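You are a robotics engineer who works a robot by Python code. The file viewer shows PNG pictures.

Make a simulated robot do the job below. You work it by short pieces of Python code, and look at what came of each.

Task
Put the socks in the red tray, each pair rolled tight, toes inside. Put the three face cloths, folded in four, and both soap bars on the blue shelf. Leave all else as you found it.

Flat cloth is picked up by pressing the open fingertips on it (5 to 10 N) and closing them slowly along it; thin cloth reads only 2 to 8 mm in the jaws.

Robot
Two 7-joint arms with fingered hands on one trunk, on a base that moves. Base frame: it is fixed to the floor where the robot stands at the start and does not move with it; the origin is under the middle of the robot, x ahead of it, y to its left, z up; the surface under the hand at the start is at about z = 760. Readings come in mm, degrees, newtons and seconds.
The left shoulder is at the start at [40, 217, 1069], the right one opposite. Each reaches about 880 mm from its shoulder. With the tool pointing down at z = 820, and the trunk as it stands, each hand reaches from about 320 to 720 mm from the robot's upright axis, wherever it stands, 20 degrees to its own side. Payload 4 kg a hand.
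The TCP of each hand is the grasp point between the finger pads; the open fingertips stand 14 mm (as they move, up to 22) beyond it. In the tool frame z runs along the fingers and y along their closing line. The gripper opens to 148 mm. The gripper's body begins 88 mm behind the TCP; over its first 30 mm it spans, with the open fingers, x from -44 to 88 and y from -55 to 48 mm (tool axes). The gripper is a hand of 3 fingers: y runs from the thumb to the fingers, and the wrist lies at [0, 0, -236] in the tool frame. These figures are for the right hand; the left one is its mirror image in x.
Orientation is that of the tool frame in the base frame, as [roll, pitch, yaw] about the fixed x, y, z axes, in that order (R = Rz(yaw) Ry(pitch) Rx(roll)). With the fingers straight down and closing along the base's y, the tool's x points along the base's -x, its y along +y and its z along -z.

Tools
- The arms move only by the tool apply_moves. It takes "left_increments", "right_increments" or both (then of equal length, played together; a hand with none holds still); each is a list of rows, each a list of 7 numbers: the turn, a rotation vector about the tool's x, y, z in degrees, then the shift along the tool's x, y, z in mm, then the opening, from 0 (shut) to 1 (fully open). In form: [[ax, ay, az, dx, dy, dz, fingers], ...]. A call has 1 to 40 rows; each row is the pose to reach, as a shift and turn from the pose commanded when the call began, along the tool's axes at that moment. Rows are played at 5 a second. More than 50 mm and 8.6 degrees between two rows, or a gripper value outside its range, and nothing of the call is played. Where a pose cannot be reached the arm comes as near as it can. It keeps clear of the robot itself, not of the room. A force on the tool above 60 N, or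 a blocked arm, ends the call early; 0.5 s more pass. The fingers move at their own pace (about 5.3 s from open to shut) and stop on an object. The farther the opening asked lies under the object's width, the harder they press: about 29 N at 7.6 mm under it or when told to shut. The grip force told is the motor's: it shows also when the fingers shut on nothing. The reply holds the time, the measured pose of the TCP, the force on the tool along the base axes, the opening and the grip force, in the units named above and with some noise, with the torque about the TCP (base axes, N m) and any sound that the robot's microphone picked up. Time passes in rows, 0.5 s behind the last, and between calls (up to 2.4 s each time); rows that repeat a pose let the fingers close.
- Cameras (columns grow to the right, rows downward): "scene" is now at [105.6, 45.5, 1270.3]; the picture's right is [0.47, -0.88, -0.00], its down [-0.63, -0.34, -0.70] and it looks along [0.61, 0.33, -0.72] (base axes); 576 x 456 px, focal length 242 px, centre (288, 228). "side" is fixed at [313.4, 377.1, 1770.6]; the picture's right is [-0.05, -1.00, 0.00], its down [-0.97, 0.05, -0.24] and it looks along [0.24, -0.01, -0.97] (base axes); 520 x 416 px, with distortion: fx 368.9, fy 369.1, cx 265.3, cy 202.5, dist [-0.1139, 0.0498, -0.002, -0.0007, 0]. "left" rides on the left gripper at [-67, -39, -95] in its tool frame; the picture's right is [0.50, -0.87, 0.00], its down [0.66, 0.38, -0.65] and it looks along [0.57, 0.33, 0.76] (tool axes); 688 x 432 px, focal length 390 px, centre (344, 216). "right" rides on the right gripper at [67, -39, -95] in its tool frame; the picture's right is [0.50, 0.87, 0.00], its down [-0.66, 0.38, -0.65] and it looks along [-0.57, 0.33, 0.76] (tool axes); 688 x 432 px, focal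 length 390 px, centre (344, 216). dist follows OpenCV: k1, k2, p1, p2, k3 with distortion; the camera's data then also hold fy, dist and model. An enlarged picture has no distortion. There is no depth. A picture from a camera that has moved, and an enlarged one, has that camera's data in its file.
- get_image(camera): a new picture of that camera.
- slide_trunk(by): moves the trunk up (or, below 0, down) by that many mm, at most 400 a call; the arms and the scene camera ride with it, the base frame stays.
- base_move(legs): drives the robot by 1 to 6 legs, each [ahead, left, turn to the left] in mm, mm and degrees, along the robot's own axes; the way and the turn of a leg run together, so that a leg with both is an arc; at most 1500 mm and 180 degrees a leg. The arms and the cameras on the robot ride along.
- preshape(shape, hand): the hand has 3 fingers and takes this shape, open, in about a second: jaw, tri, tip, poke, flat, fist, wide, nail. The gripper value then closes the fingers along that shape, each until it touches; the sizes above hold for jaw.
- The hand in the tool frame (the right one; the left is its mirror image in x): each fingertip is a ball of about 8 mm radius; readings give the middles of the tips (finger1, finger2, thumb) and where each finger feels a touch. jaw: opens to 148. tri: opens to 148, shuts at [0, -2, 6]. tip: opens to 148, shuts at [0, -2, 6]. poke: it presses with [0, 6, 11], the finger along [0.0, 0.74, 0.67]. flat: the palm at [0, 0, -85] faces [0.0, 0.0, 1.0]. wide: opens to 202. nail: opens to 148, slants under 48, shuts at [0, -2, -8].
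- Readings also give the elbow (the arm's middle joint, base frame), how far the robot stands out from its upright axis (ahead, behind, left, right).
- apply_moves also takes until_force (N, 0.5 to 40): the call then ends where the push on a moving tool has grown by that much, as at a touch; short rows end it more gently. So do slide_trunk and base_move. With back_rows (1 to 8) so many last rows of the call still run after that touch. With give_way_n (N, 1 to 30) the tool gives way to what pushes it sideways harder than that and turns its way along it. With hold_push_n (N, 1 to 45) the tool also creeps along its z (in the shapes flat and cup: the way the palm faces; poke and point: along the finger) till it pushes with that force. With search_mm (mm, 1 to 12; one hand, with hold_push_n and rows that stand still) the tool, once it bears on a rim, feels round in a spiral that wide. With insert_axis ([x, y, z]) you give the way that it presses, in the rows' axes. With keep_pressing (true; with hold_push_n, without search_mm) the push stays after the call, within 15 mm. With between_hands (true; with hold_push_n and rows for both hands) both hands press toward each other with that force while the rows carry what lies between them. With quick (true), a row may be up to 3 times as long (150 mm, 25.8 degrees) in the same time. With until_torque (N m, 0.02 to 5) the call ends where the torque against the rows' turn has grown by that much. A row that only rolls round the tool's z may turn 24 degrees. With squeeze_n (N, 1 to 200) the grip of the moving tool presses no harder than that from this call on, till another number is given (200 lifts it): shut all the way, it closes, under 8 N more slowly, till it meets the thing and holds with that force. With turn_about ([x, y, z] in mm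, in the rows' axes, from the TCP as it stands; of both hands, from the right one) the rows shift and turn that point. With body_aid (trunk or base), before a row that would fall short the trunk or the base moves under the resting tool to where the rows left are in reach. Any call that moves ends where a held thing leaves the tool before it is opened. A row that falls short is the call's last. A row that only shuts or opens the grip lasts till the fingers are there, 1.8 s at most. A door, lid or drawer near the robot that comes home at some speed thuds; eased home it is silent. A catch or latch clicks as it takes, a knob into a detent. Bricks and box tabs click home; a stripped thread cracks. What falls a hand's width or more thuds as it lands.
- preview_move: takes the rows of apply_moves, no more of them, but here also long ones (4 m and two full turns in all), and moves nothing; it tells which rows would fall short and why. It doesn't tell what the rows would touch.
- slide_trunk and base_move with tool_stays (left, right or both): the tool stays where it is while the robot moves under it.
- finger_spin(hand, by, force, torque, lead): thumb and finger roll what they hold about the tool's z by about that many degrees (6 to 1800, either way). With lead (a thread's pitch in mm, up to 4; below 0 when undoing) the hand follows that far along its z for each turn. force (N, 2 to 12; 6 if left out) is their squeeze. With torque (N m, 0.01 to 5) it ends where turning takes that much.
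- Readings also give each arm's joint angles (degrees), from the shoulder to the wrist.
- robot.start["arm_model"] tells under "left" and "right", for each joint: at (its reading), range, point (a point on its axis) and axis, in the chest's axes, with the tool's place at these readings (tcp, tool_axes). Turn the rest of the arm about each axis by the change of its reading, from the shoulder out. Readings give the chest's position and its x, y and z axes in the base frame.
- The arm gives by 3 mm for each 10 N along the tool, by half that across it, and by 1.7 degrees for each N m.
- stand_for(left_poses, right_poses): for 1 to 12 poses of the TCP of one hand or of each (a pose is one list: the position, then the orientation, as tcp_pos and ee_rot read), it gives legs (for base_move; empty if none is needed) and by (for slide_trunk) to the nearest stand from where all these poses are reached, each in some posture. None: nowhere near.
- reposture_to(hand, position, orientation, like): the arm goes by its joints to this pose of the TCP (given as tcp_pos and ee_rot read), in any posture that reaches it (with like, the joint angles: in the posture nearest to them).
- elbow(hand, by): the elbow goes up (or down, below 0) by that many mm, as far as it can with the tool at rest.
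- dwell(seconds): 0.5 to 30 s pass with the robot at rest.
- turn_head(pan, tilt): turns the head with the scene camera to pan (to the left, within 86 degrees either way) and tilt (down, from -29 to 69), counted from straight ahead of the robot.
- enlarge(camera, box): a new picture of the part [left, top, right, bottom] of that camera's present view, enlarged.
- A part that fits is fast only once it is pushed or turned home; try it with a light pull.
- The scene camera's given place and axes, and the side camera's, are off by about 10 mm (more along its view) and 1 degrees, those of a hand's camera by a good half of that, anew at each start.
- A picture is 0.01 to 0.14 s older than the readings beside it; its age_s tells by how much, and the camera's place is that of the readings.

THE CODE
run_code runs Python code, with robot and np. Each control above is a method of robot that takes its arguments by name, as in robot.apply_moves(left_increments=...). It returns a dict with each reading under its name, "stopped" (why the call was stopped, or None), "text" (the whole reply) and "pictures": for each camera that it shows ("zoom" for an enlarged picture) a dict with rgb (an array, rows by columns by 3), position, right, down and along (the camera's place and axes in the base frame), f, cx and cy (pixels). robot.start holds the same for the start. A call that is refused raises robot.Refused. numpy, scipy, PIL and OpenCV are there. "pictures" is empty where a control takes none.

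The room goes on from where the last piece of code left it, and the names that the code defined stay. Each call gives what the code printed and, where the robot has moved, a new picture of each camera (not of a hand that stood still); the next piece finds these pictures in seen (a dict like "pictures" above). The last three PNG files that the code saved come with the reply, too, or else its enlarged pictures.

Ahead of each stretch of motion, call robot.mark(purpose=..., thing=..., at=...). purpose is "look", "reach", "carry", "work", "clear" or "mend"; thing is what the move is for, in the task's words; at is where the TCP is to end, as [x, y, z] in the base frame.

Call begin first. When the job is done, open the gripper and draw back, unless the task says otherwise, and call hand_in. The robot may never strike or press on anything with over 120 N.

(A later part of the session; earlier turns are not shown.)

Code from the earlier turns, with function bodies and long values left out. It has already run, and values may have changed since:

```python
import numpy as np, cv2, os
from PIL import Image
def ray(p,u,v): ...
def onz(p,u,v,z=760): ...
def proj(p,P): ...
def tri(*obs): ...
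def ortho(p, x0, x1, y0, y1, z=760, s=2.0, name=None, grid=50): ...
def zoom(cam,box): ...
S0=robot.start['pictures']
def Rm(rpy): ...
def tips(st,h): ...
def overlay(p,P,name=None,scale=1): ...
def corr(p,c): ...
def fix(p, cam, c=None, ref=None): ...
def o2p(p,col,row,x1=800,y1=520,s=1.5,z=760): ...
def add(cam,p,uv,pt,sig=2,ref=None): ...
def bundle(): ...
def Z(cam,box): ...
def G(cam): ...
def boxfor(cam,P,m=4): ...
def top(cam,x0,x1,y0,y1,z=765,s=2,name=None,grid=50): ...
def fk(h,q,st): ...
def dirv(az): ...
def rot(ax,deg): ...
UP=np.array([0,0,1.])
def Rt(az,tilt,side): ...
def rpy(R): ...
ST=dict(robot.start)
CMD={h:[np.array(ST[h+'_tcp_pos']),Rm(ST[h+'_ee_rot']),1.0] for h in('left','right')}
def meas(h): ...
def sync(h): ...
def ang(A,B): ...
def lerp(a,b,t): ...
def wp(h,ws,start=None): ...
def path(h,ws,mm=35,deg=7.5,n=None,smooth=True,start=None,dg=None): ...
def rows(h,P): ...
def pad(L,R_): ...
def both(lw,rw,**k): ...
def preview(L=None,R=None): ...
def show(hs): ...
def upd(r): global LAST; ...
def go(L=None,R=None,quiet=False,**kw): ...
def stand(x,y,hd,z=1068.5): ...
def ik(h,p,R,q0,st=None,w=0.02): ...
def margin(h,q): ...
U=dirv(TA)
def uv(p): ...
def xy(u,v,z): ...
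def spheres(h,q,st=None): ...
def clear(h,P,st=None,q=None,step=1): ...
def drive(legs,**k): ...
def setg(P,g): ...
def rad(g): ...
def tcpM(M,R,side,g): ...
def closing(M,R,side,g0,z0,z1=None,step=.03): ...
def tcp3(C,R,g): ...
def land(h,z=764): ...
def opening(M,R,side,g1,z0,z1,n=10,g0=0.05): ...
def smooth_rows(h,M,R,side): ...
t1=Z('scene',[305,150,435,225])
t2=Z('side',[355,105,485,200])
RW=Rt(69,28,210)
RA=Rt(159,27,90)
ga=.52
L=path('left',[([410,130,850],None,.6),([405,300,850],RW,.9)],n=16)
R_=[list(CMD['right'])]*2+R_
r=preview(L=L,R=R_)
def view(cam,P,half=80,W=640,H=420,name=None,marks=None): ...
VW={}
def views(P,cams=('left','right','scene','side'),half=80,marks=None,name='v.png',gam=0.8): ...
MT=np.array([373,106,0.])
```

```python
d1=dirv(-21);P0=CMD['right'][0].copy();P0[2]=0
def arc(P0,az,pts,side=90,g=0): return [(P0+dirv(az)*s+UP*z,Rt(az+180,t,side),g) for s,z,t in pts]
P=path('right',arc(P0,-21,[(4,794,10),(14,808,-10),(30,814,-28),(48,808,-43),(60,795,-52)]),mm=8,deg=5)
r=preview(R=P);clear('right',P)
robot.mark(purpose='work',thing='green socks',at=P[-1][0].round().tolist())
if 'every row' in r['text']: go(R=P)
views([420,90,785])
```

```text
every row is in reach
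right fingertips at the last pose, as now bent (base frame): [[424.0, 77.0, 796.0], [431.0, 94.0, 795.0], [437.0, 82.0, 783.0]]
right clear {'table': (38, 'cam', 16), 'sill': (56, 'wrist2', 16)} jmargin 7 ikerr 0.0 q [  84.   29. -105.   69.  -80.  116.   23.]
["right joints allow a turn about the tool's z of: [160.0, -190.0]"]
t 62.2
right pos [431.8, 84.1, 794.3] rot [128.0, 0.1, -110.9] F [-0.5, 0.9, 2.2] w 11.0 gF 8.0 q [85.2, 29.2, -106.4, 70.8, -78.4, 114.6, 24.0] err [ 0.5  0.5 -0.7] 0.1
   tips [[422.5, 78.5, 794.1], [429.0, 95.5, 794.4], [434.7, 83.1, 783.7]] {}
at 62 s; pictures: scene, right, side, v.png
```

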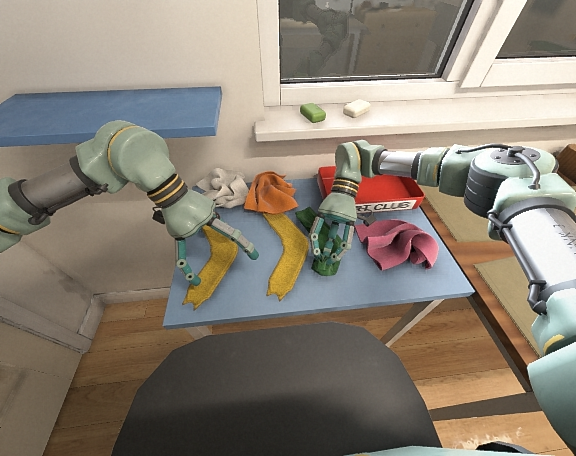

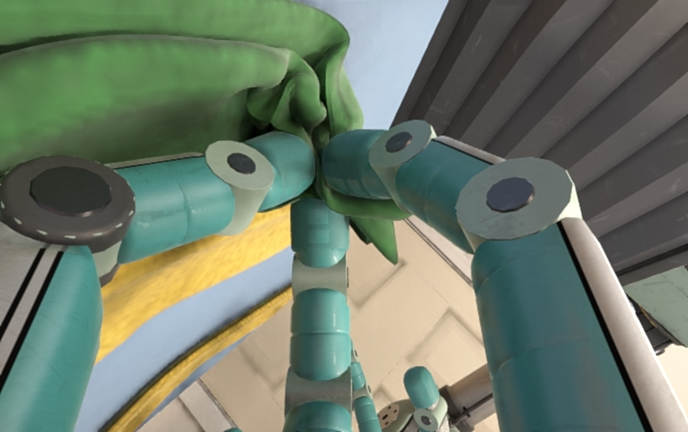

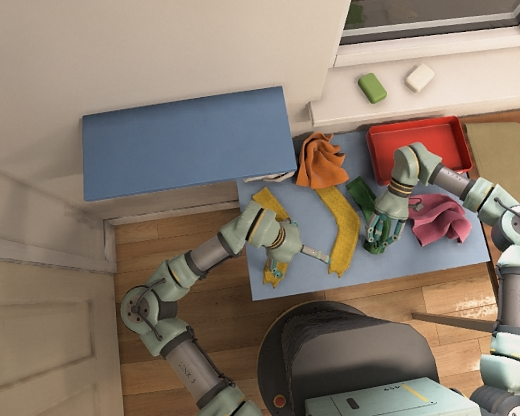

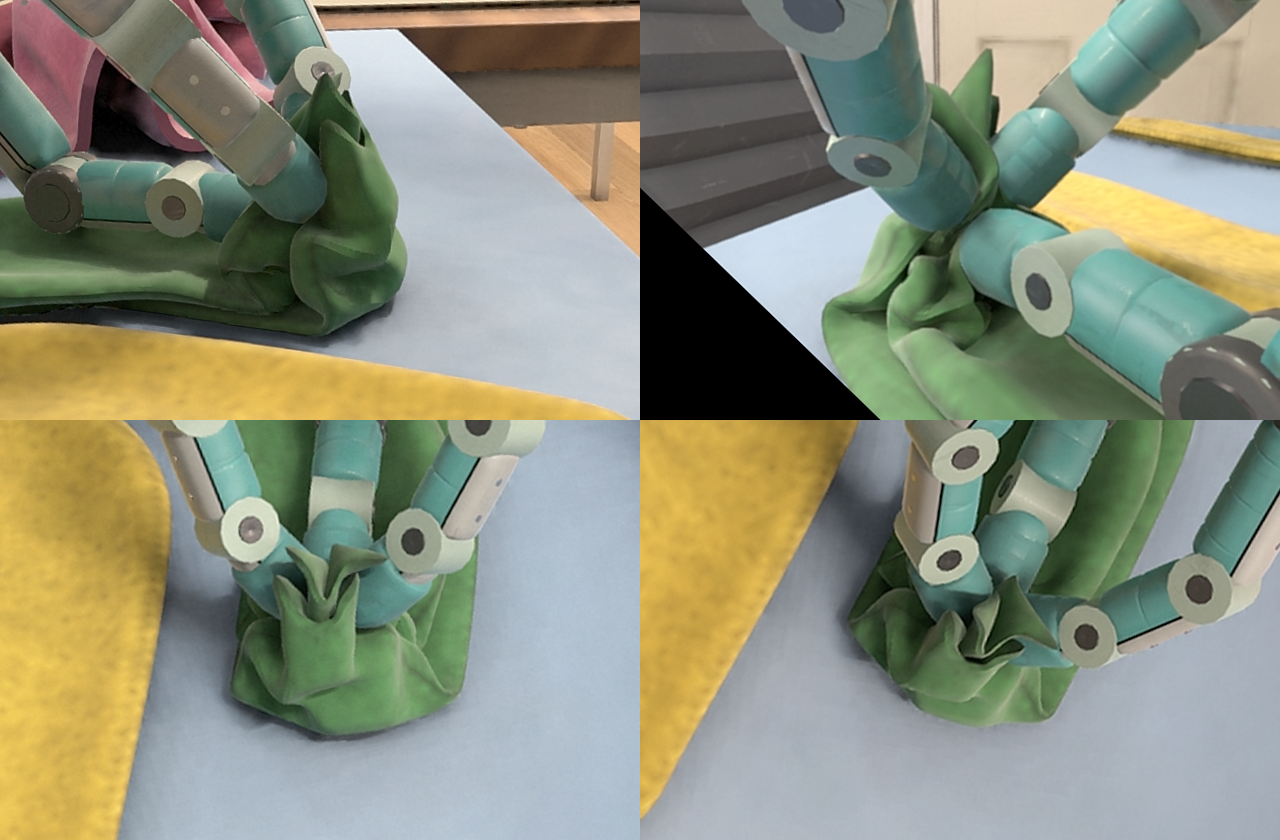

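```python
P=path('right',arc(P0,-21,[(72,797,-54),(80,796,-55)]),mm=7,deg=5)
Rf=P[-1][1];th=P[-1][0]+Rf@np.array([0,-rad(.06),6])
for i,g_ in enumerate(np.linspace(.1,.36,7)):
    P.append([th+UP*(1+i*.7)-Rf@np.array([0,-rad(g_-.03),6]),Rf,g_])
go(R=P)
views([430,85,785])
```

```text
["right joints allow a turn about the tool's z of: [160.0, -190.0]"]
t 64.7
right pos [440.0, 80.4, 817.2] rot [125.3, 0.0, -111.0] F [-0.2, 0.2, 1.9] w 52.2 gF 0.1 q [87.0, 28.2, -107.6, 66.8, -78.0, 121.1, 18.8] err [ 0.7 -0.1 -0.4] 0.3
   tips [[415.8, 57.9, 826.3], [437.1, 113.3, 827.9], [454.3, 75.1, 786.3]] {}
at 65 s; pictures: scene, right, side, v.png
```

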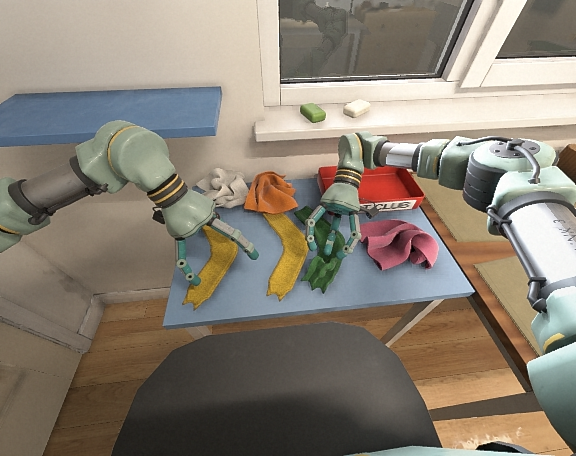

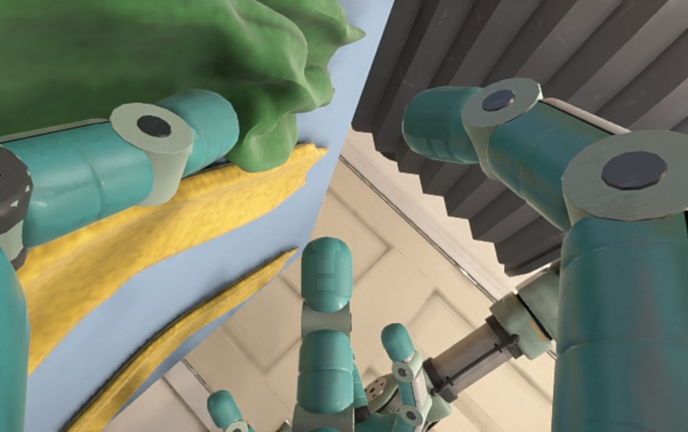

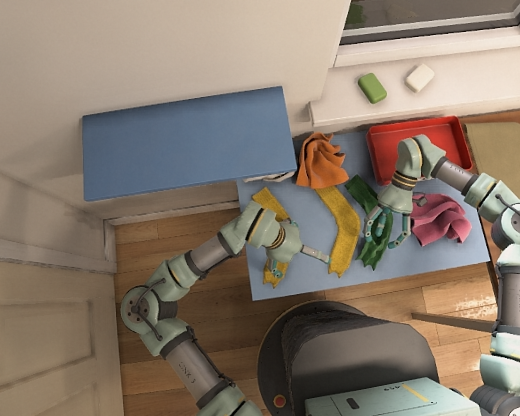

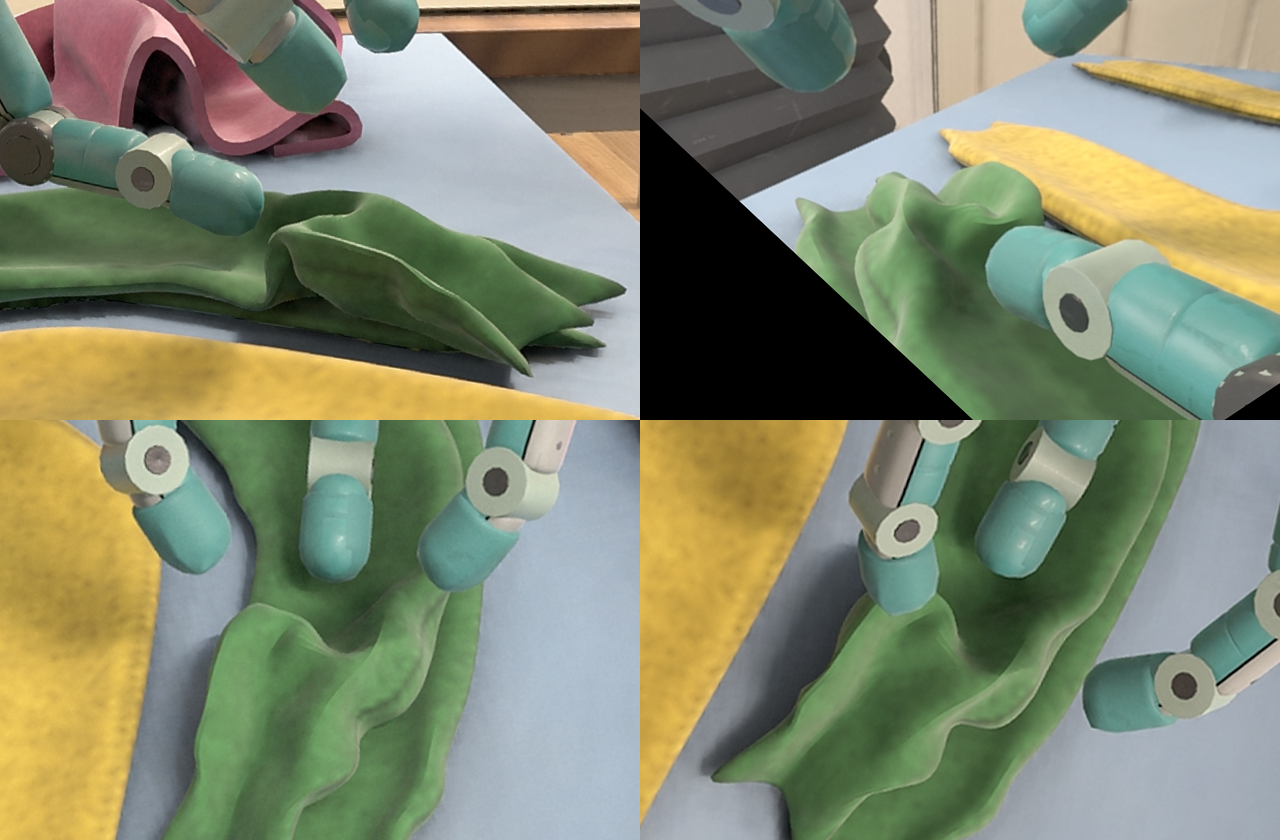

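```python
im1,p=top('scene',310,480,20,190,768,s=4,grid=20)
im2,p=top('side',310,480,20,190,768,s=4,grid=20)
Image.fromarray(np.hstack([im1,im2])).save('a.png')
v=view('left',[440,90,775],half=150,W=1280,H=500,name='b.png')
```

```text
at 65 s; pictures: a.png, b.png
```

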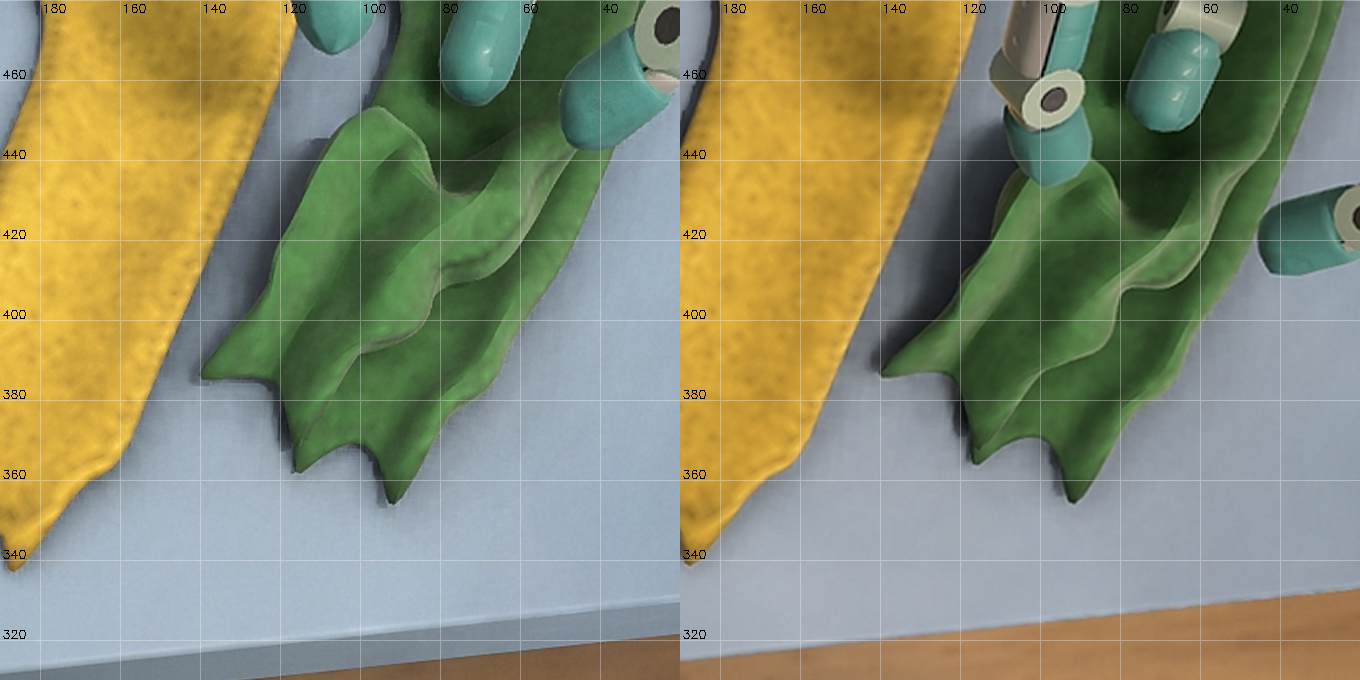

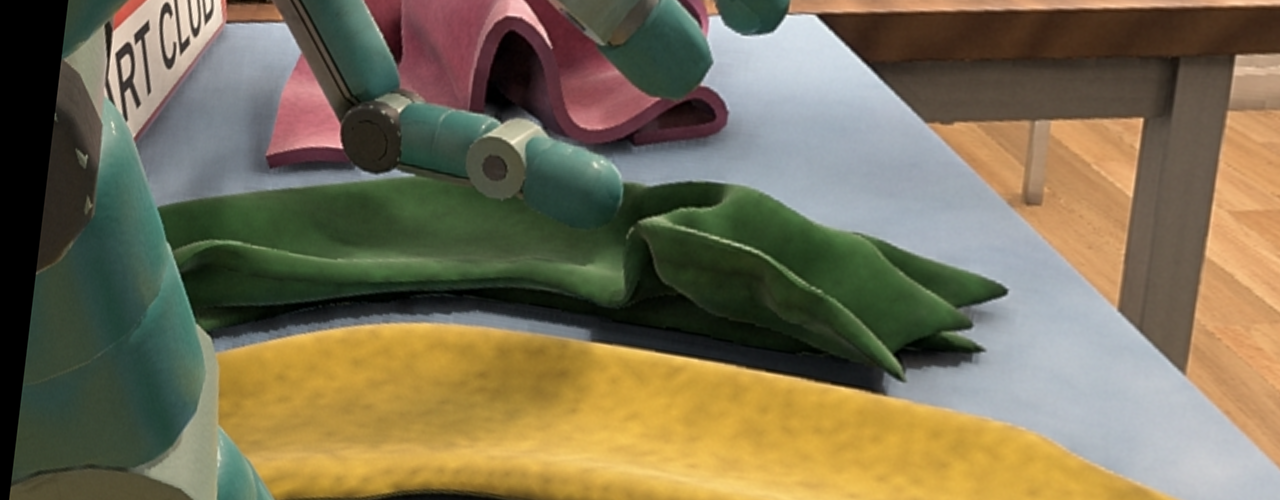

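```python
def tcpT(Tp,R,g): return np.array(Tp,float)-R@np.array([0,-rad(g),6])
poses=[(45,[295,120,752],.3),(20,[330,115,785],.1),(-45,[345,110,800],.1),(45,[350,108,800],.4),(45,[450,70,805],.4)]
for b in [(-6,167,6),(-60,161,6),(-100,157,6),(-80,110,6),(-70,160,-8)]:
    s_=stand(*b);q=np.array([99,14,-118,137,-149,107,-61.]);print(b)
    for t,T_,g_ in poses:
        R_=Rt(162,t,-90);q,e_=ik('right',tcpT(T_,R_,g_),R_,q,s_);print('  ',t,q.round(),round(e_,1),fk('right',q,s_)[2][[3,5]].round().tolist())
r=robot.stand_for(right_poses=[[*tcpT(T_,Rt(162,t,-90),g_).tolist(),*rpy(Rt(162,t,-90))] for t,T_,g_ in poses]);print(r['text'])
```

```text
(-6, 167, 6)
   45 [  98.  -19. -131.  143. -158.  130.  -35.] 8.7 [[381.0, 132.0, 1098.0], [156.0, 180.0, 940.0]]
   20 [ 101.   14. -115.  142. -143.  103.  -58.] 0.0 [[421.0, -68.0, 1128.0], [265.0, 136.0, 1017.0]]
   -45 [  77.   34.  -90.   96.  -91.  107. -132.] 0.0 [[387.0, -190.0, 996.0], [518.0, 54.0, 960.0]]
   45 [ 103.   -0. -121.  143. -163.  134.  -60.] 10.2 [[414.0, 24.0, 1137.0], [220.0, 168.0, 996.0]]
   45 [ 110.   16. -130.  137. -163.  110.  -65.] 0.0 [[408.0, -83.0, 1175.0], [313.0, 115.0, 1003.0]]
(-60, 161, 6)
   45 [ 101.  -10. -132.  140. -163.  123.  -44.] 0.0 [[349.0, 71.0, 1119.0], [153.0, 166.0, 944.0]]
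   20 [ 102.   18. -115.  133. -140.   99.  -69.] 0.0 [[364.0, -100.0, 1130.0], [265.0, 136.0, 1017.0]]
   -45 [  80.   29.  -93.   80.  -92.  114. -144.] 0.0 [[349.0, -163.0, 1009.0], [518.0, 54.0, 960.0]]
   45 [ 106.    6. -124.  138. -163.  122.  -63.] 0.0 [[361.0, -23.0, 1156.0], [213.0, 153.0, 998.0]]
   45 [ 107.   20. -126.  126. -162.  106.  -76.] 0.0 [[355.0, -113.0, 1158.0], [313.0, 115.0, 1003.0]]
(-100, 157, 6)
   45 [ 102.   -4. -132.  135. -163.  118.  -50.] 0.0 [[317.0, 34.0, 1127.0], [153.0, 166.0, 944.0]]
   20 [ 102.   20. -115.  125. -137.   95.  -76.] 0.0 [[322.0, -113.0, 1129.0], [265.0, 136.0, 1017.0]]
   -45 [  82.   24.  -96.   67.  -93.  120. -155.] 0.0 [[319.0, -134.0, 1017.0], [518.0, 54.0, 960.0]]
   45 [ 105.   10. -123.  132. -163.  118.  -70.] 0.1 [[323.0, -53.0, 1151.0], [213.0, 153.0, 998.0]]
   45 [ 105.   21. -124.  118. -161.  102.  -82.] 0.0 [[317.0, -125.0, 1146.0], [313.0, 115.0, 1003.0]]
(-80, 110, 6)
   45 [ 100.  -11. -127.  130. -159.  121.  -52.] 0.0 [[325.0, 31.0, 1117.0], [153.0, 166.0, 944.0]]
   20 [  99.   12. -110.  123. -139.  101.  -75.] 0.0 [[349.0, -112.0, 1114.0], [265.0, 136.0, 1017.0]]
   -45 [  78.   20.  -90.   70.  -95.  118. -146.] 0.0 [[341.0, -159.0, 999.0], [518.0, 54.0, 960.0]]
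   45 [ 102.    3. -118.  128. -163.  125.  -72.] 0.0 [[343.0, -52.0, 1135.0], [213.0, 153.0, 998.0]]
   45 [ 102.   15. -119.  117. -162.  110.  -84.] 0.0 [[346.0, -131.0, 1132.0], [313.0, 115.0, 1003.0]]
(-70, 160, -8)
   45 [ 102.  -15. -128.  131. -163.  116.  -55.] 0.0 [[299.0, 12.0, 1126.0], [153.0, 166.0, 944.0]]
   20 [  99.    6. -110.  120. -137.   96.  -82.] 0.0 [[301.0, -121.0, 1119.0], [265.0, 136.0, 1017.0]]
   -45 [  82.    6.  -97.   57.  -97.  126. -162.] 0.0 [[301.0, -114.0, 1014.0], [518.0, 54.0, 960.0]]
   45 [ 104.   -2. -118.  127. -163.  116.  -74.] 0.0 [[302.0, -68.0, 1145.0], [213.0, 153.0, 998.0]]
   45 [ 102.    8. -118.  113. -160.  100.  -86.] 0.0 [[297.0, -131.0, 1135.0], [313.0, 115.0, 1003.0]]
legs: [[0.0, -75.0, 0.0]]
by: -100.0
at 65 s; pictures: scene, side
```

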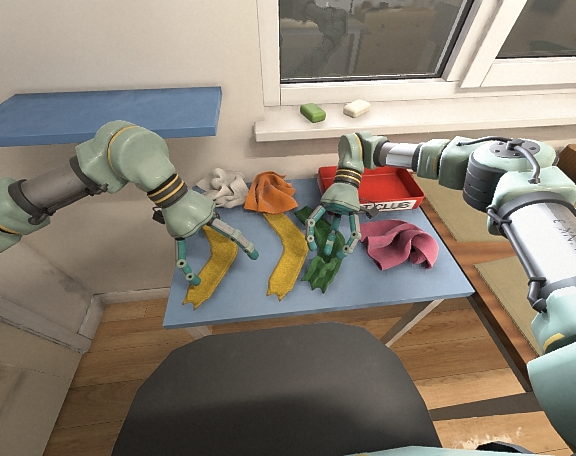

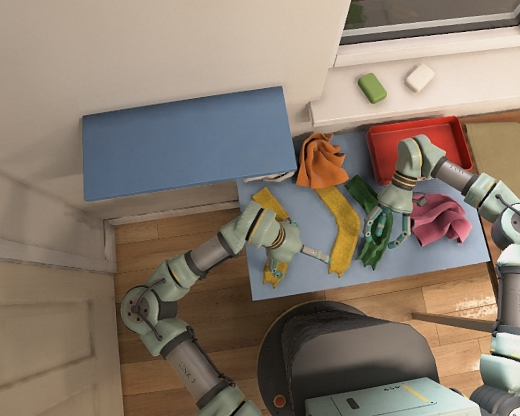

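```python
for b in [(-100,90,6,1068),(-100,90,6,1000),(-110,40,6,1068),(-100,60,14,1068)]:
    s_=stand(*b);q=np.array([90,14,-105,130,-149,107,-61.]);print(b)
    for t,T_,g_ in poses+[(70,[420,80,815],.6)]:
        R_=Rt(165,t,-90);q,e_=ik('right',tcpT(T_,R_,g_),R_,q,s_);print('  ',t,q.round(),round(e_,1),fk('right',q,s_)[2][[3,5]].round().tolist())
```

```text
(-100, 90, 6, 1068)
   45 [  99.   -9. -125.  126. -162.  120.  -59.] 0.0 [[310.0, 1.0, 1111.0], [151.0, 159.0, 944.0]]
   20 [  96.   11. -108.  117. -140.  102.  -83.] 0.0 [[331.0, -125.0, 1102.0], [264.0, 133.0, 1017.0]]
   -45 [  80.   13.  -91.   58.  -99.  125. -157.] 0.0 [[326.0, -133.0, 1003.0], [521.0, 63.0, 960.0]]
   45 [ 102.    3. -117.  123. -163.  121.  -77.] 0.0 [[324.0, -72.0, 1132.0], [211.0, 145.0, 998.0]]
   45 [ 101.   14. -117.  112. -162.  106.  -88.] 0.0 [[327.0, -143.0, 1125.0], [311.0, 107.0, 1003.0]]
   70 [ 116.  -15. -145.  121. -163.  112.  -50.] 0.0 [[275.0, 28.0, 1199.0], [218.0, 134.0, 947.0]]
(-100, 90, 6, 1000)
   45 [ 108.   -6. -117.  129. -154.  121.  -63.] 0.0 [[303.0, -16.0, 1100.0], [151.0, 159.0, 944.0]]
   20 [ 103.   13. -102.  118. -133.  107.  -88.] 0.0 [[324.0, -133.0, 1079.0], [264.0, 133.0, 1017.0]]
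   -45 [  86.   14.  -90.   61.  -97.  129. -154.] 0.0 [[331.0, -142.0, 975.0], [521.0, 63.0, 960.0]]
   45 [ 105.    7. -106.  125. -163.  131.  -90.] 0.0 [[321.0, -95.0, 1088.0], [211.0, 145.0, 998.0]]
   45 [ 103.   17. -106.  113. -163.  117. -101.] 0.0 [[323.0, -163.0, 1072.0], [311.0, 107.0, 1003.0]]
   70 [ 122.   -8. -135.  124. -163.  117.  -62.] 0.0 [[271.0, -17.0, 1176.0], [218.0, 134.0, 947.0]]
(-110, 40, 6, 1068)
   45 [  99.  -14. -123.  115. -158.  118.  -64.] 0.0 [[289.0, -21.0, 1107.0], [151.0, 159.0, 944.0]]
   20 [  95.    4. -106.  108. -138.  103.  -86.] 0.0 [[319.0, -130.0, 1095.0], [264.0, 133.0, 1017.0]]
   -45 [  80.    3.  -91.   44. -102.  129. -162.] 0.1 [[313.0, -119.0, 1004.0], [521.0, 63.0, 960.0]]
   45 [  99.   -3. -113.  113. -163.  122.  -83.] 0.0 [[310.0, -87.0, 1116.0], [211.0, 145.0, 998.0]]
   45 [  98.    8. -113.  103. -162.  109.  -93.] 0.0 [[320.0, -151.0, 1107.0], [311.0, 107.0, 1003.0]]
   70 [ 112.  -17. -139.  111. -163.  115.  -60.] 0.0 [[268.0, -12.0, 1180.0], [218.0, 134.0, 947.0]]
(-100, 60, 14, 1068)
   45 [  99.   -7. -125.  125. -159.  122.  -56.] 0.0 [[325.0, 15.0, 1109.0], [151.0, 159.0, 944.0]]
   20 [  97.   15. -108.  119. -140.  104.  -78.] 0.0 [[359.0, -116.0, 1102.0], [264.0, 133.0, 1017.0]]
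   -45 [  78.   22.  -87.   66.  -97.  119. -146.] 0.0 [[353.0, -158.0, 995.0], [521.0, 63.0, 960.0]]
   45 [ 101.    6. -117.  124. -163.  126.  -75.] 0.0 [[347.0, -60.0, 1129.0], [211.0, 145.0, 998.0]]
   45 [ 101.   18. -118.  114. -163.  112.  -86.] 0.0 [[356.0, -139.0, 1125.0], [311.0, 107.0, 1003.0]]
   70 [ 114.  -11. -144.  122. -163.  119.  -53.] 0.0 [[298.0, 26.0, 1192.0], [218.0, 134.0, 947.0]]
at 65 s; pictures: none, as the robot has not moved
```

```python
robot.mark(purpose='mend',thing='green socks',at=[400,108,810])
go(R=path('right',[([445,80,865],Rt(159,-30,100),.36)],mm=20,deg=8),quiet=True)
drive([[-98,-76,4]],tool_stays='left')
RB=Rt(162,33,-90);gb=.3
P=path('right',[([385,30,870],Rt(160,0,185),gb),(tcpT([395,108,822],RB,gb),Rt(162,25,255),gb),(tcpT([392,112,800],RB,gb),RB,gb)],deg=8.3)
r=preview(R=P);clear('right',P)
if 'every row' in r['text']: go(R=P)
views([385,105,775],('left','right'),marks=[[392,112,770]])
```

```text
None [-90.6, 79.2, 10.1] [-85.5, 81.2, 1068.4]
every row is in reach
right fingertips at the last pose, as now bent (base frame): [[439.0, 128.0, 826.0], [420.0, 71.0, 826.0], [389.0, 113.0, 798.0]]
right clear {} jmargin 19 ikerr 0.0 q [ 114.    4. -128.  113. -131.   85.  -65.]
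["right joints allow a turn about the tool's z of: [270.0, -120.0]"]
t 74.3
right pos [412.6, 105.7, 822.2] rot [147.1, 0.3, 72.2] F [0.3, -0.1, -0.6] w 45.2 gF 0.1 q [113.9, 4.0, -127.9, 114.2, -131.3, 85.5, -65.0] err [-0.4  0.5  0.7] 0.4
   tips [[435.5, 125.1, 825.1], [419.6, 76.4, 825.6], [391.0, 112.3, 800.4]] {}
at 74 s; pictures: scene, right, side, v.png
```

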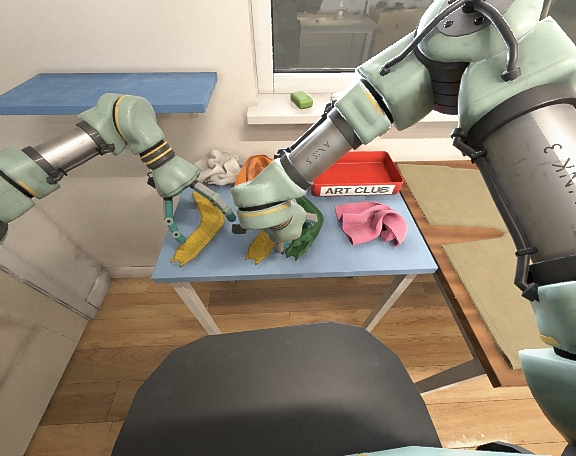

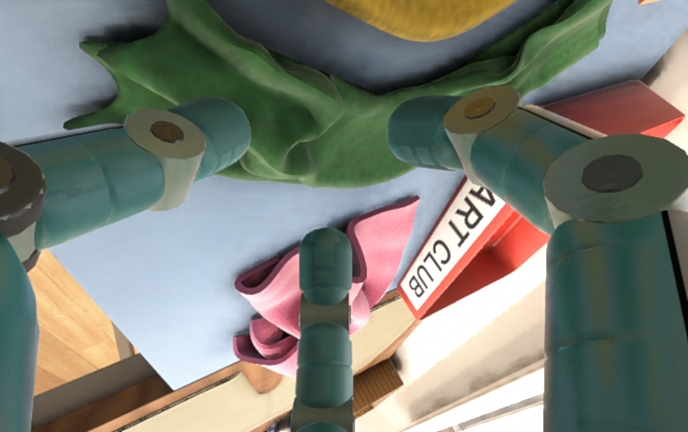

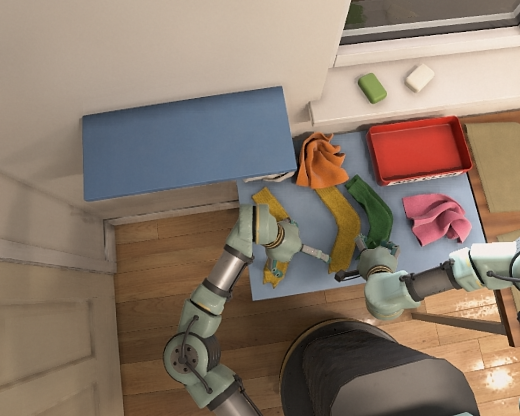

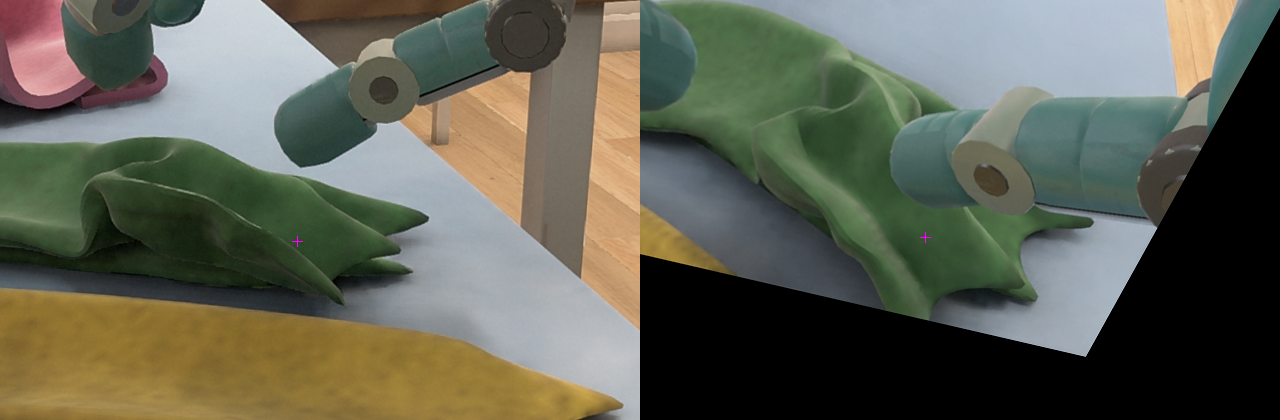

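```python
def thumb(pts,R,g,**k): return path('right',[(tcpT(p,R,g),R,g) for p in pts],smooth=False,**k)
robot.mark(purpose='mend',thing='green socks',at=tcpT([330,100,772],RB,gb).round().tolist())
go(R=thumb([[403,105,790],[403,105,776],[388,93,776]],RB,gb,mm=6))
views([385,105,775])
```

```text
["right joints allow a turn about the tool's z of: [260.0, -120.0]"]
t 77.5
right pos [409.3, 85.5, 797.9] rot [147.1, 0.3, 72.1] F [0.8, 0.3, -1.5] w 45.2 gF 0.1 q [111.6, 5.6, -130.6, 117.0, -135.8, 84.9, -61.3] err [ 0.3 -0.7  0.4] 0.3
   tips [[432.3, 104.9, 800.8], [416.2, 56.2, 801.3], [387.7, 92.1, 776.1]] {}
at 78 s; pictures: scene, right, side, v.png
```

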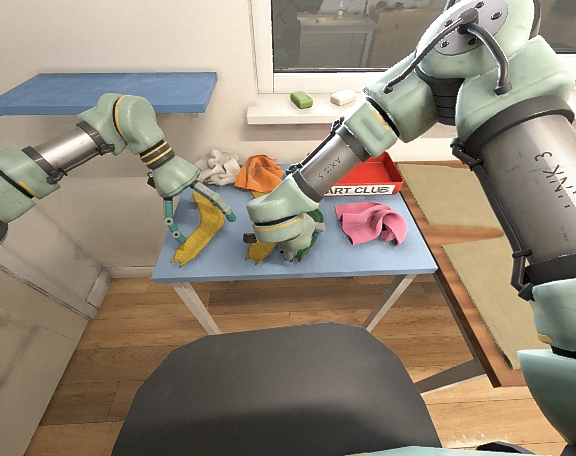

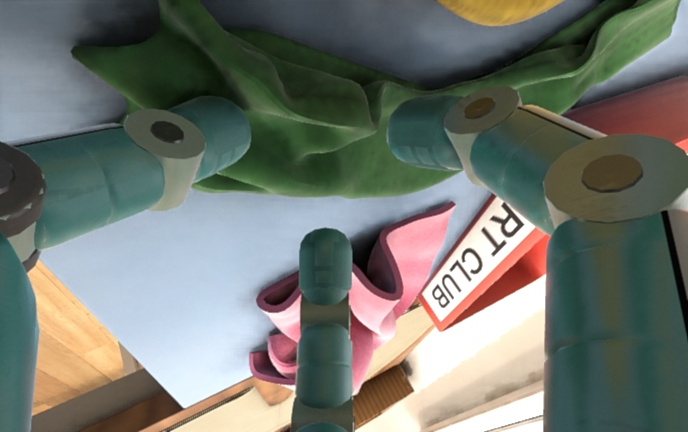

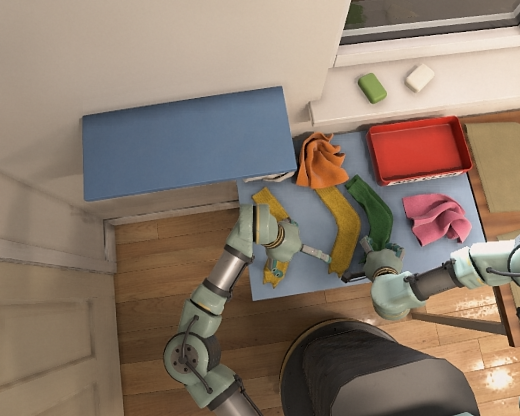

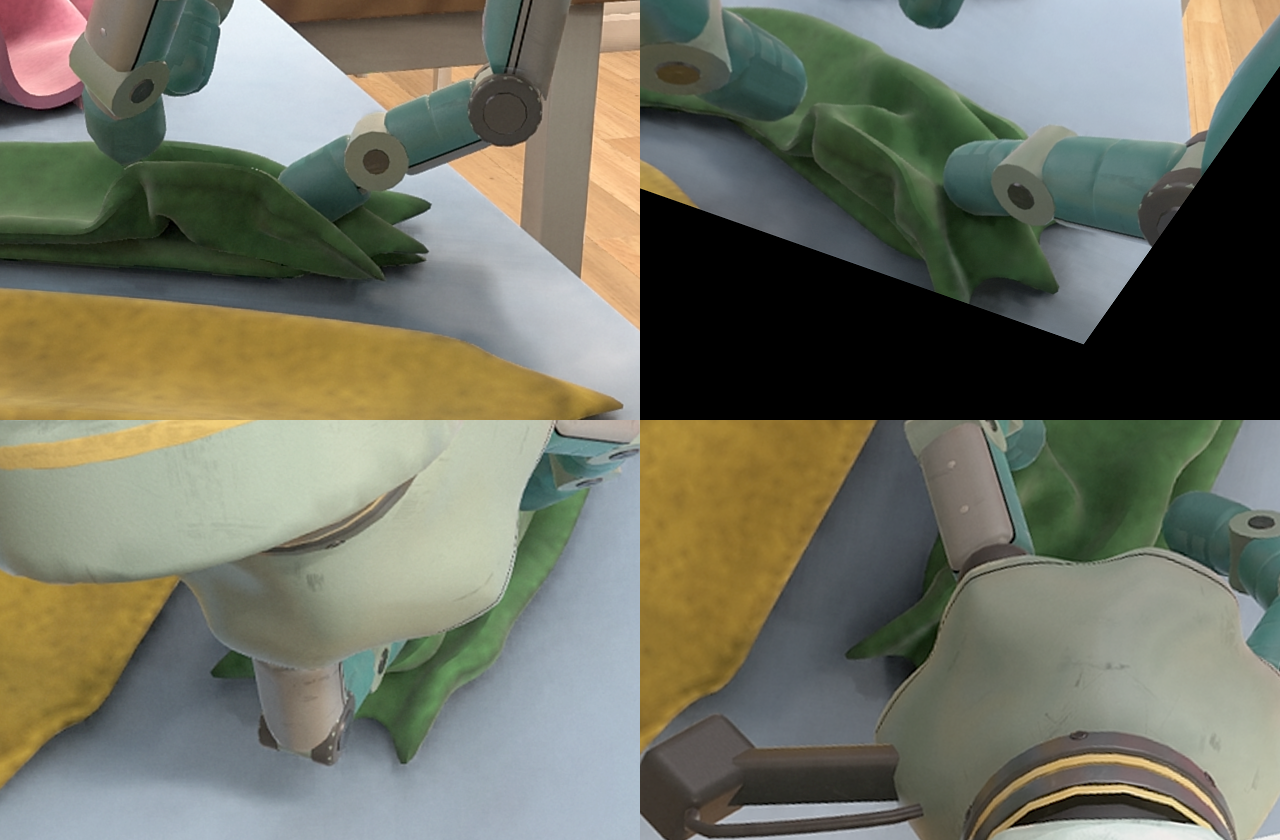

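```python
go(R=thumb([[388,92,770],[372,91,770]],RB,gb,mm=5))
views([375,105,775])
```

```text
["right joints allow a turn about the tool's z of: [260.0, -130.0]"]
t 79.0
right pos [392.2, 83.7, 792.3] rot [147.1, 0.2, 72.1] F [2.0, 0.3, 1.1] w 44.4 gF 0.2 q [111.2, 4.7, -130.8, 119.8, -137.5, 86.4, -58.0] err [-0.8 -0.5  0.8] 0.2
   tips [[415.2, 103.1, 795.2], [399.1, 54.4, 795.7], [371.6, 89.5, 771.7]] {}
at 79 s; pictures: scene, right, side, v.png
```

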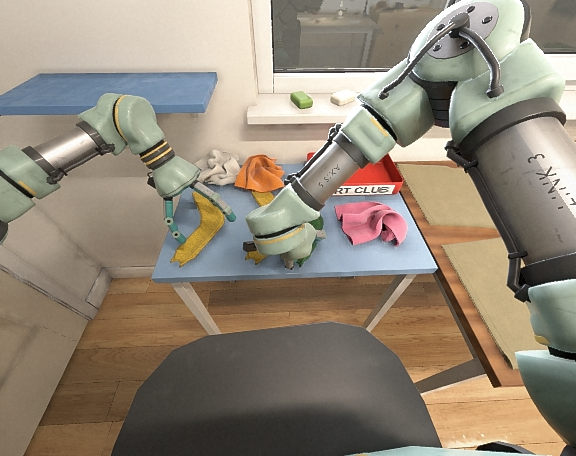

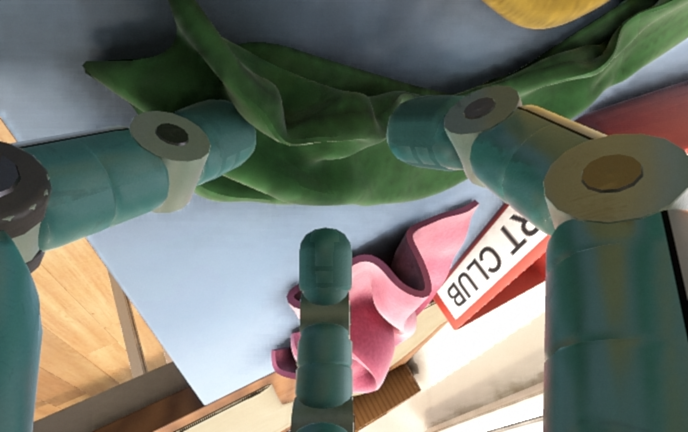

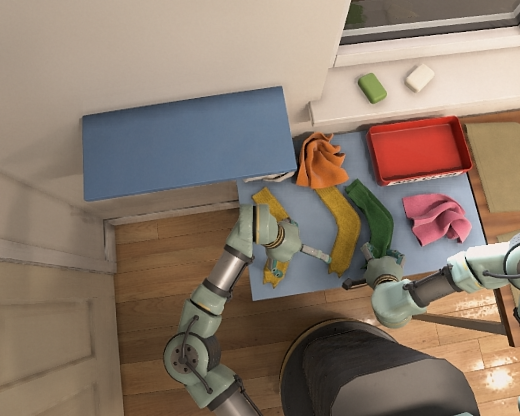

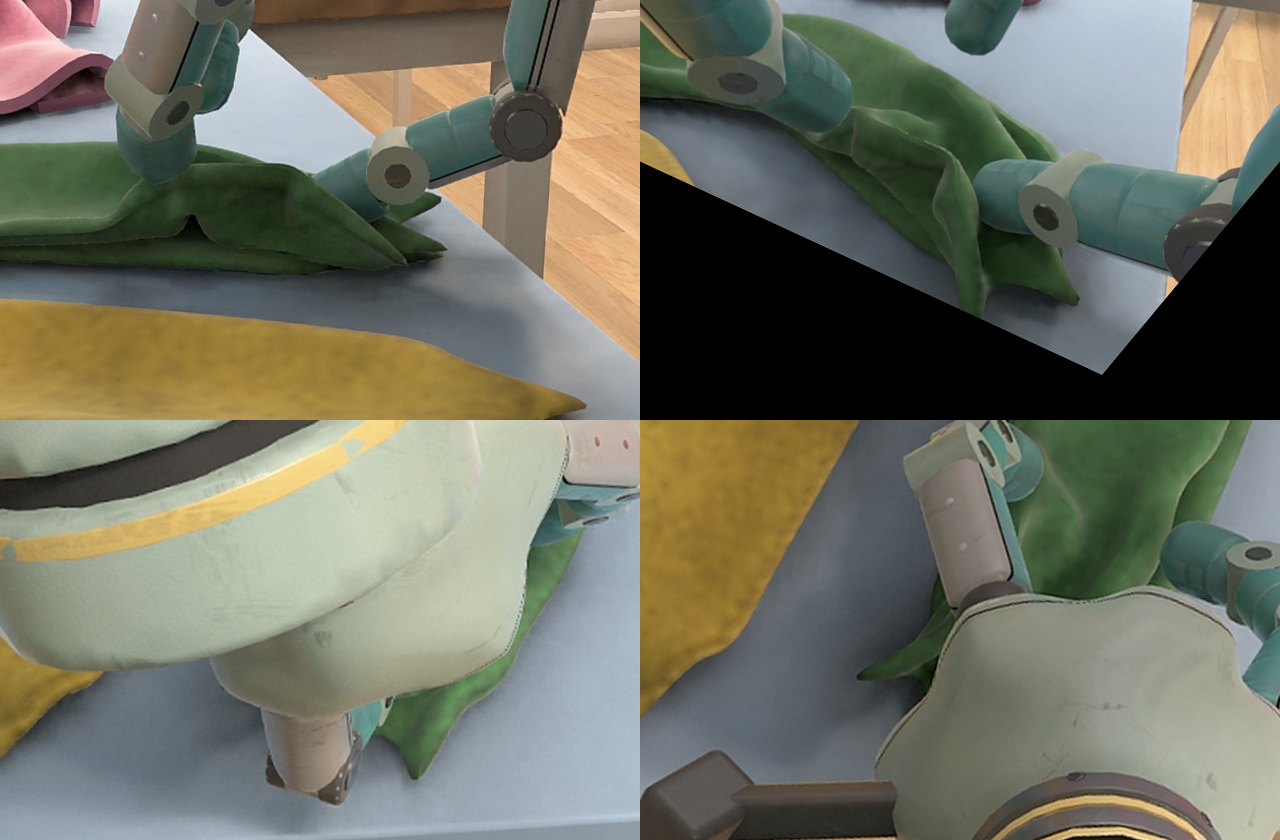

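```python
go(R=thumb([[330,95,770.5]],RB,gb,mm=8),quiet=True)
RC=Rt(165,48,-90);gc=.34
P=path('right',[(tcpT([326,96,790],RB,gb),RB,gb),(tcpT([290,105,800],RC,gc),RC,gc),(tcpT([268,110,775],RC,gc),RC,gc)],mm=12)
r=preview(R=P)
if 'every row' in r['text']: go(R=P)
views([335,100,770])
```

```text
every row is in reach
right fingertips at the last pose, as now bent (base frame): [[306.0, 126.0, 811.0], [292.0, 76.0, 811.0], [270.0, 109.0, 778.0]]
["right joints allow a turn about the tool's z of: [230.0, -20.0]"]
t 82.7
right pos [284.3, 104.9, 803.9] rot [132.0, -0.2, 75.0] F [2.0, -0.2, -1.7] w 49.3 gF 0.0 q [112.6, -20.2, -130.5, 133.7, -144.8, 108.2, -34.4] err [-0.8 -0.5  0.2] 0.2
   tips [[305.8, 128.4, 812.1], [292.0, 74.2, 812.3], [267.1, 109.4, 775.3]] {}
at 83 s; pictures: scene, right, side, v.png
```

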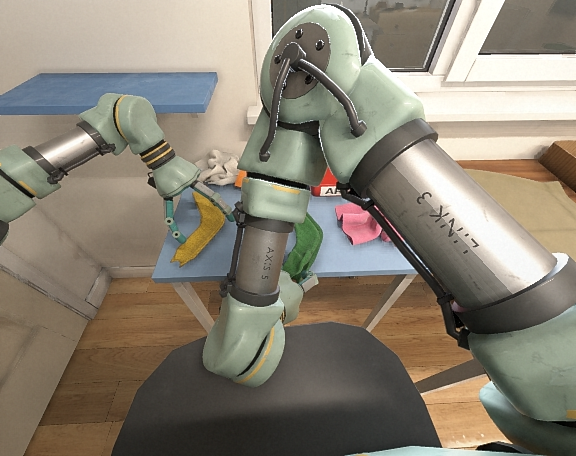

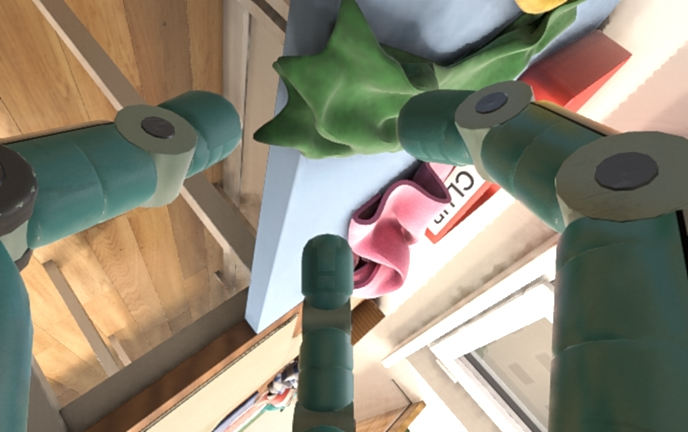

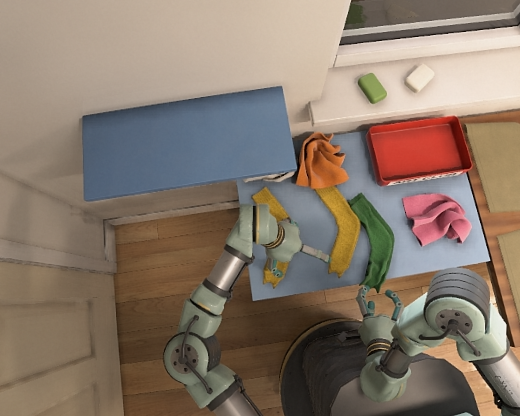

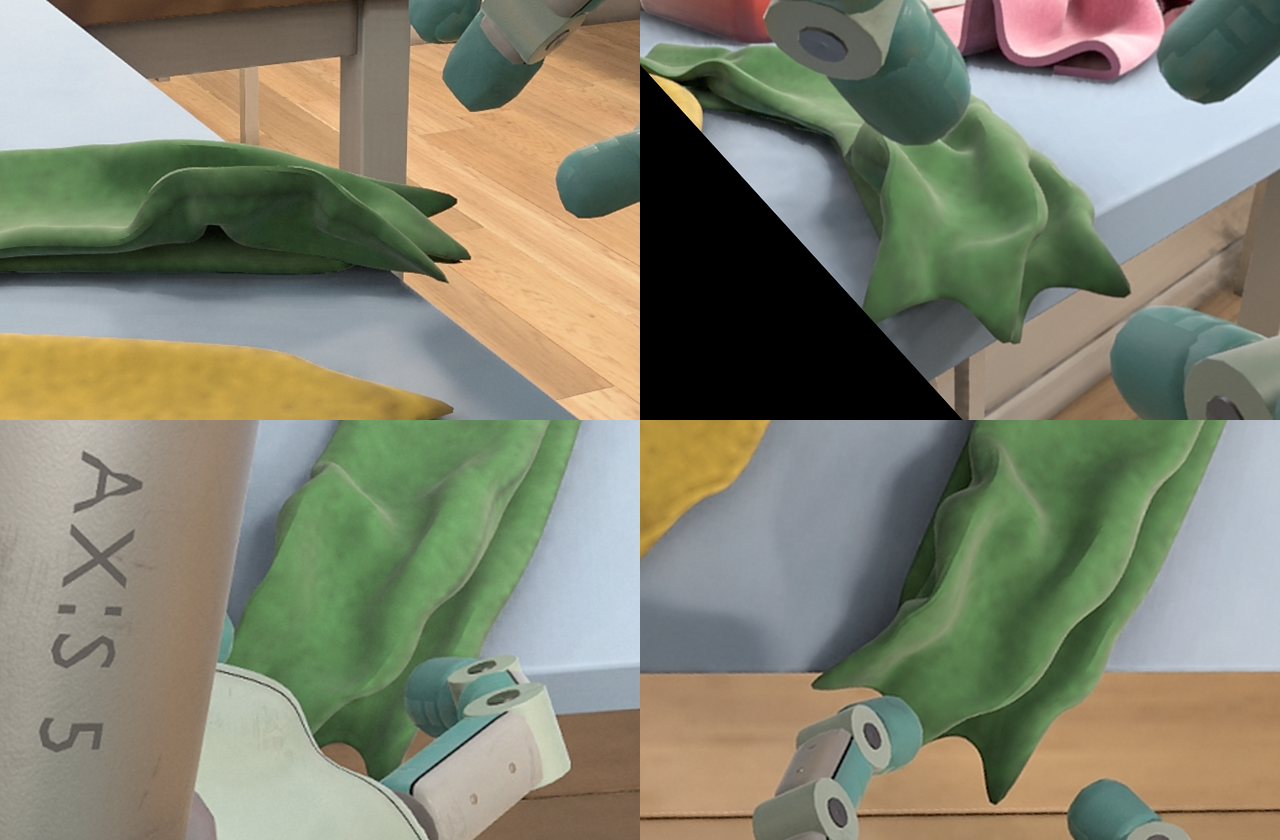

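```python
im2,p=top('side',270,620,-10,250,765,s=3,grid=20)
Image.fromarray(im2).save('a.png')
print('lower right tip',tri((VW['right'],1129-640,294),(VW['side'],996-640,803-420),(VW['left'],457,201)))
print('mid tip',tri((VW['right'],1015-640,342),(VW['left'],470,259)))
print('top left tip',tri((VW['side'],813-640,688-420),(VW['left'],447,281)))
print('lower notch',tri((VW['side'],966-640,737-420),(VW['right'],1062-640,288)))
```

```text
lower right tip (array([291.8,  84.9, 761.8]), [0.6, 1.5, 1.7])
mid tip (array([299.1, 112.3, 756.7]), [0.2, 0.2])
top left tip (array([316.3, 134.5, 762.5]), [0.5, 0.5])
lower notch (array([307.9,  91.2, 757.4]), [0.9, 0.9])
at 83 s; pictures: a.png
```

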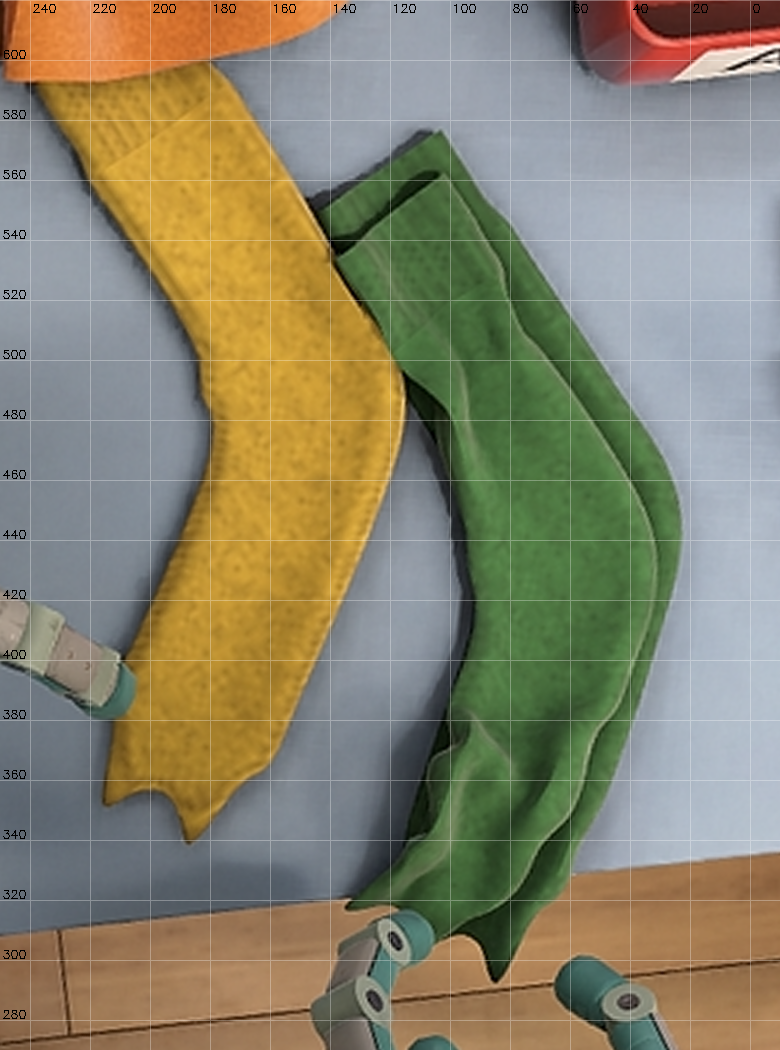

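```python
def TW(pts,az=165): return [(tcpT(p,Rt(az,t,-90),g),Rt(az,t,-90),g) for p,t,g in pts]
robot.mark(purpose='work',thing='green socks',at=tcpT([325,96,774],Rt(165,25,-90),.22).round().tolist())
P=path('right',TW([([276,108,748],48,.34),([311,101,747],48,.34),([313,100,762],42,.30),([323,97,773],30,.24)]),mm=8,deg=5,smooth=False)
r=preview(R=P)
if 'every row' in r['text']: go(R=P)
views([335,100,775])
```

```text
every row is in reach
right fingertips at the last pose, as now bent (base frame): [[365.0, 114.0, 794.0], [351.0, 60.0, 795.0], [317.0, 98.0, 770.0]]
["right joints allow a turn about the tool's z of: [250.0, -140.0]"]
t 85.6
right pos [341.7, 92.1, 791.8] rot [150.2, -0.1, 75.1] F [0.1, 0.3, -1.1] w 35.7 gF 0.1 q [110.3, 3.8, -126.9, 127.0, -138.7, 89.7, -54.8] err [0.  0.1 0.7] 0.2
   tips [[357.2, 107.7, 794.4], [348.4, 72.4, 793.6], [324.8, 96.2, 776.2]] {}
at 86 s; pictures: scene, right, side, v.png
```

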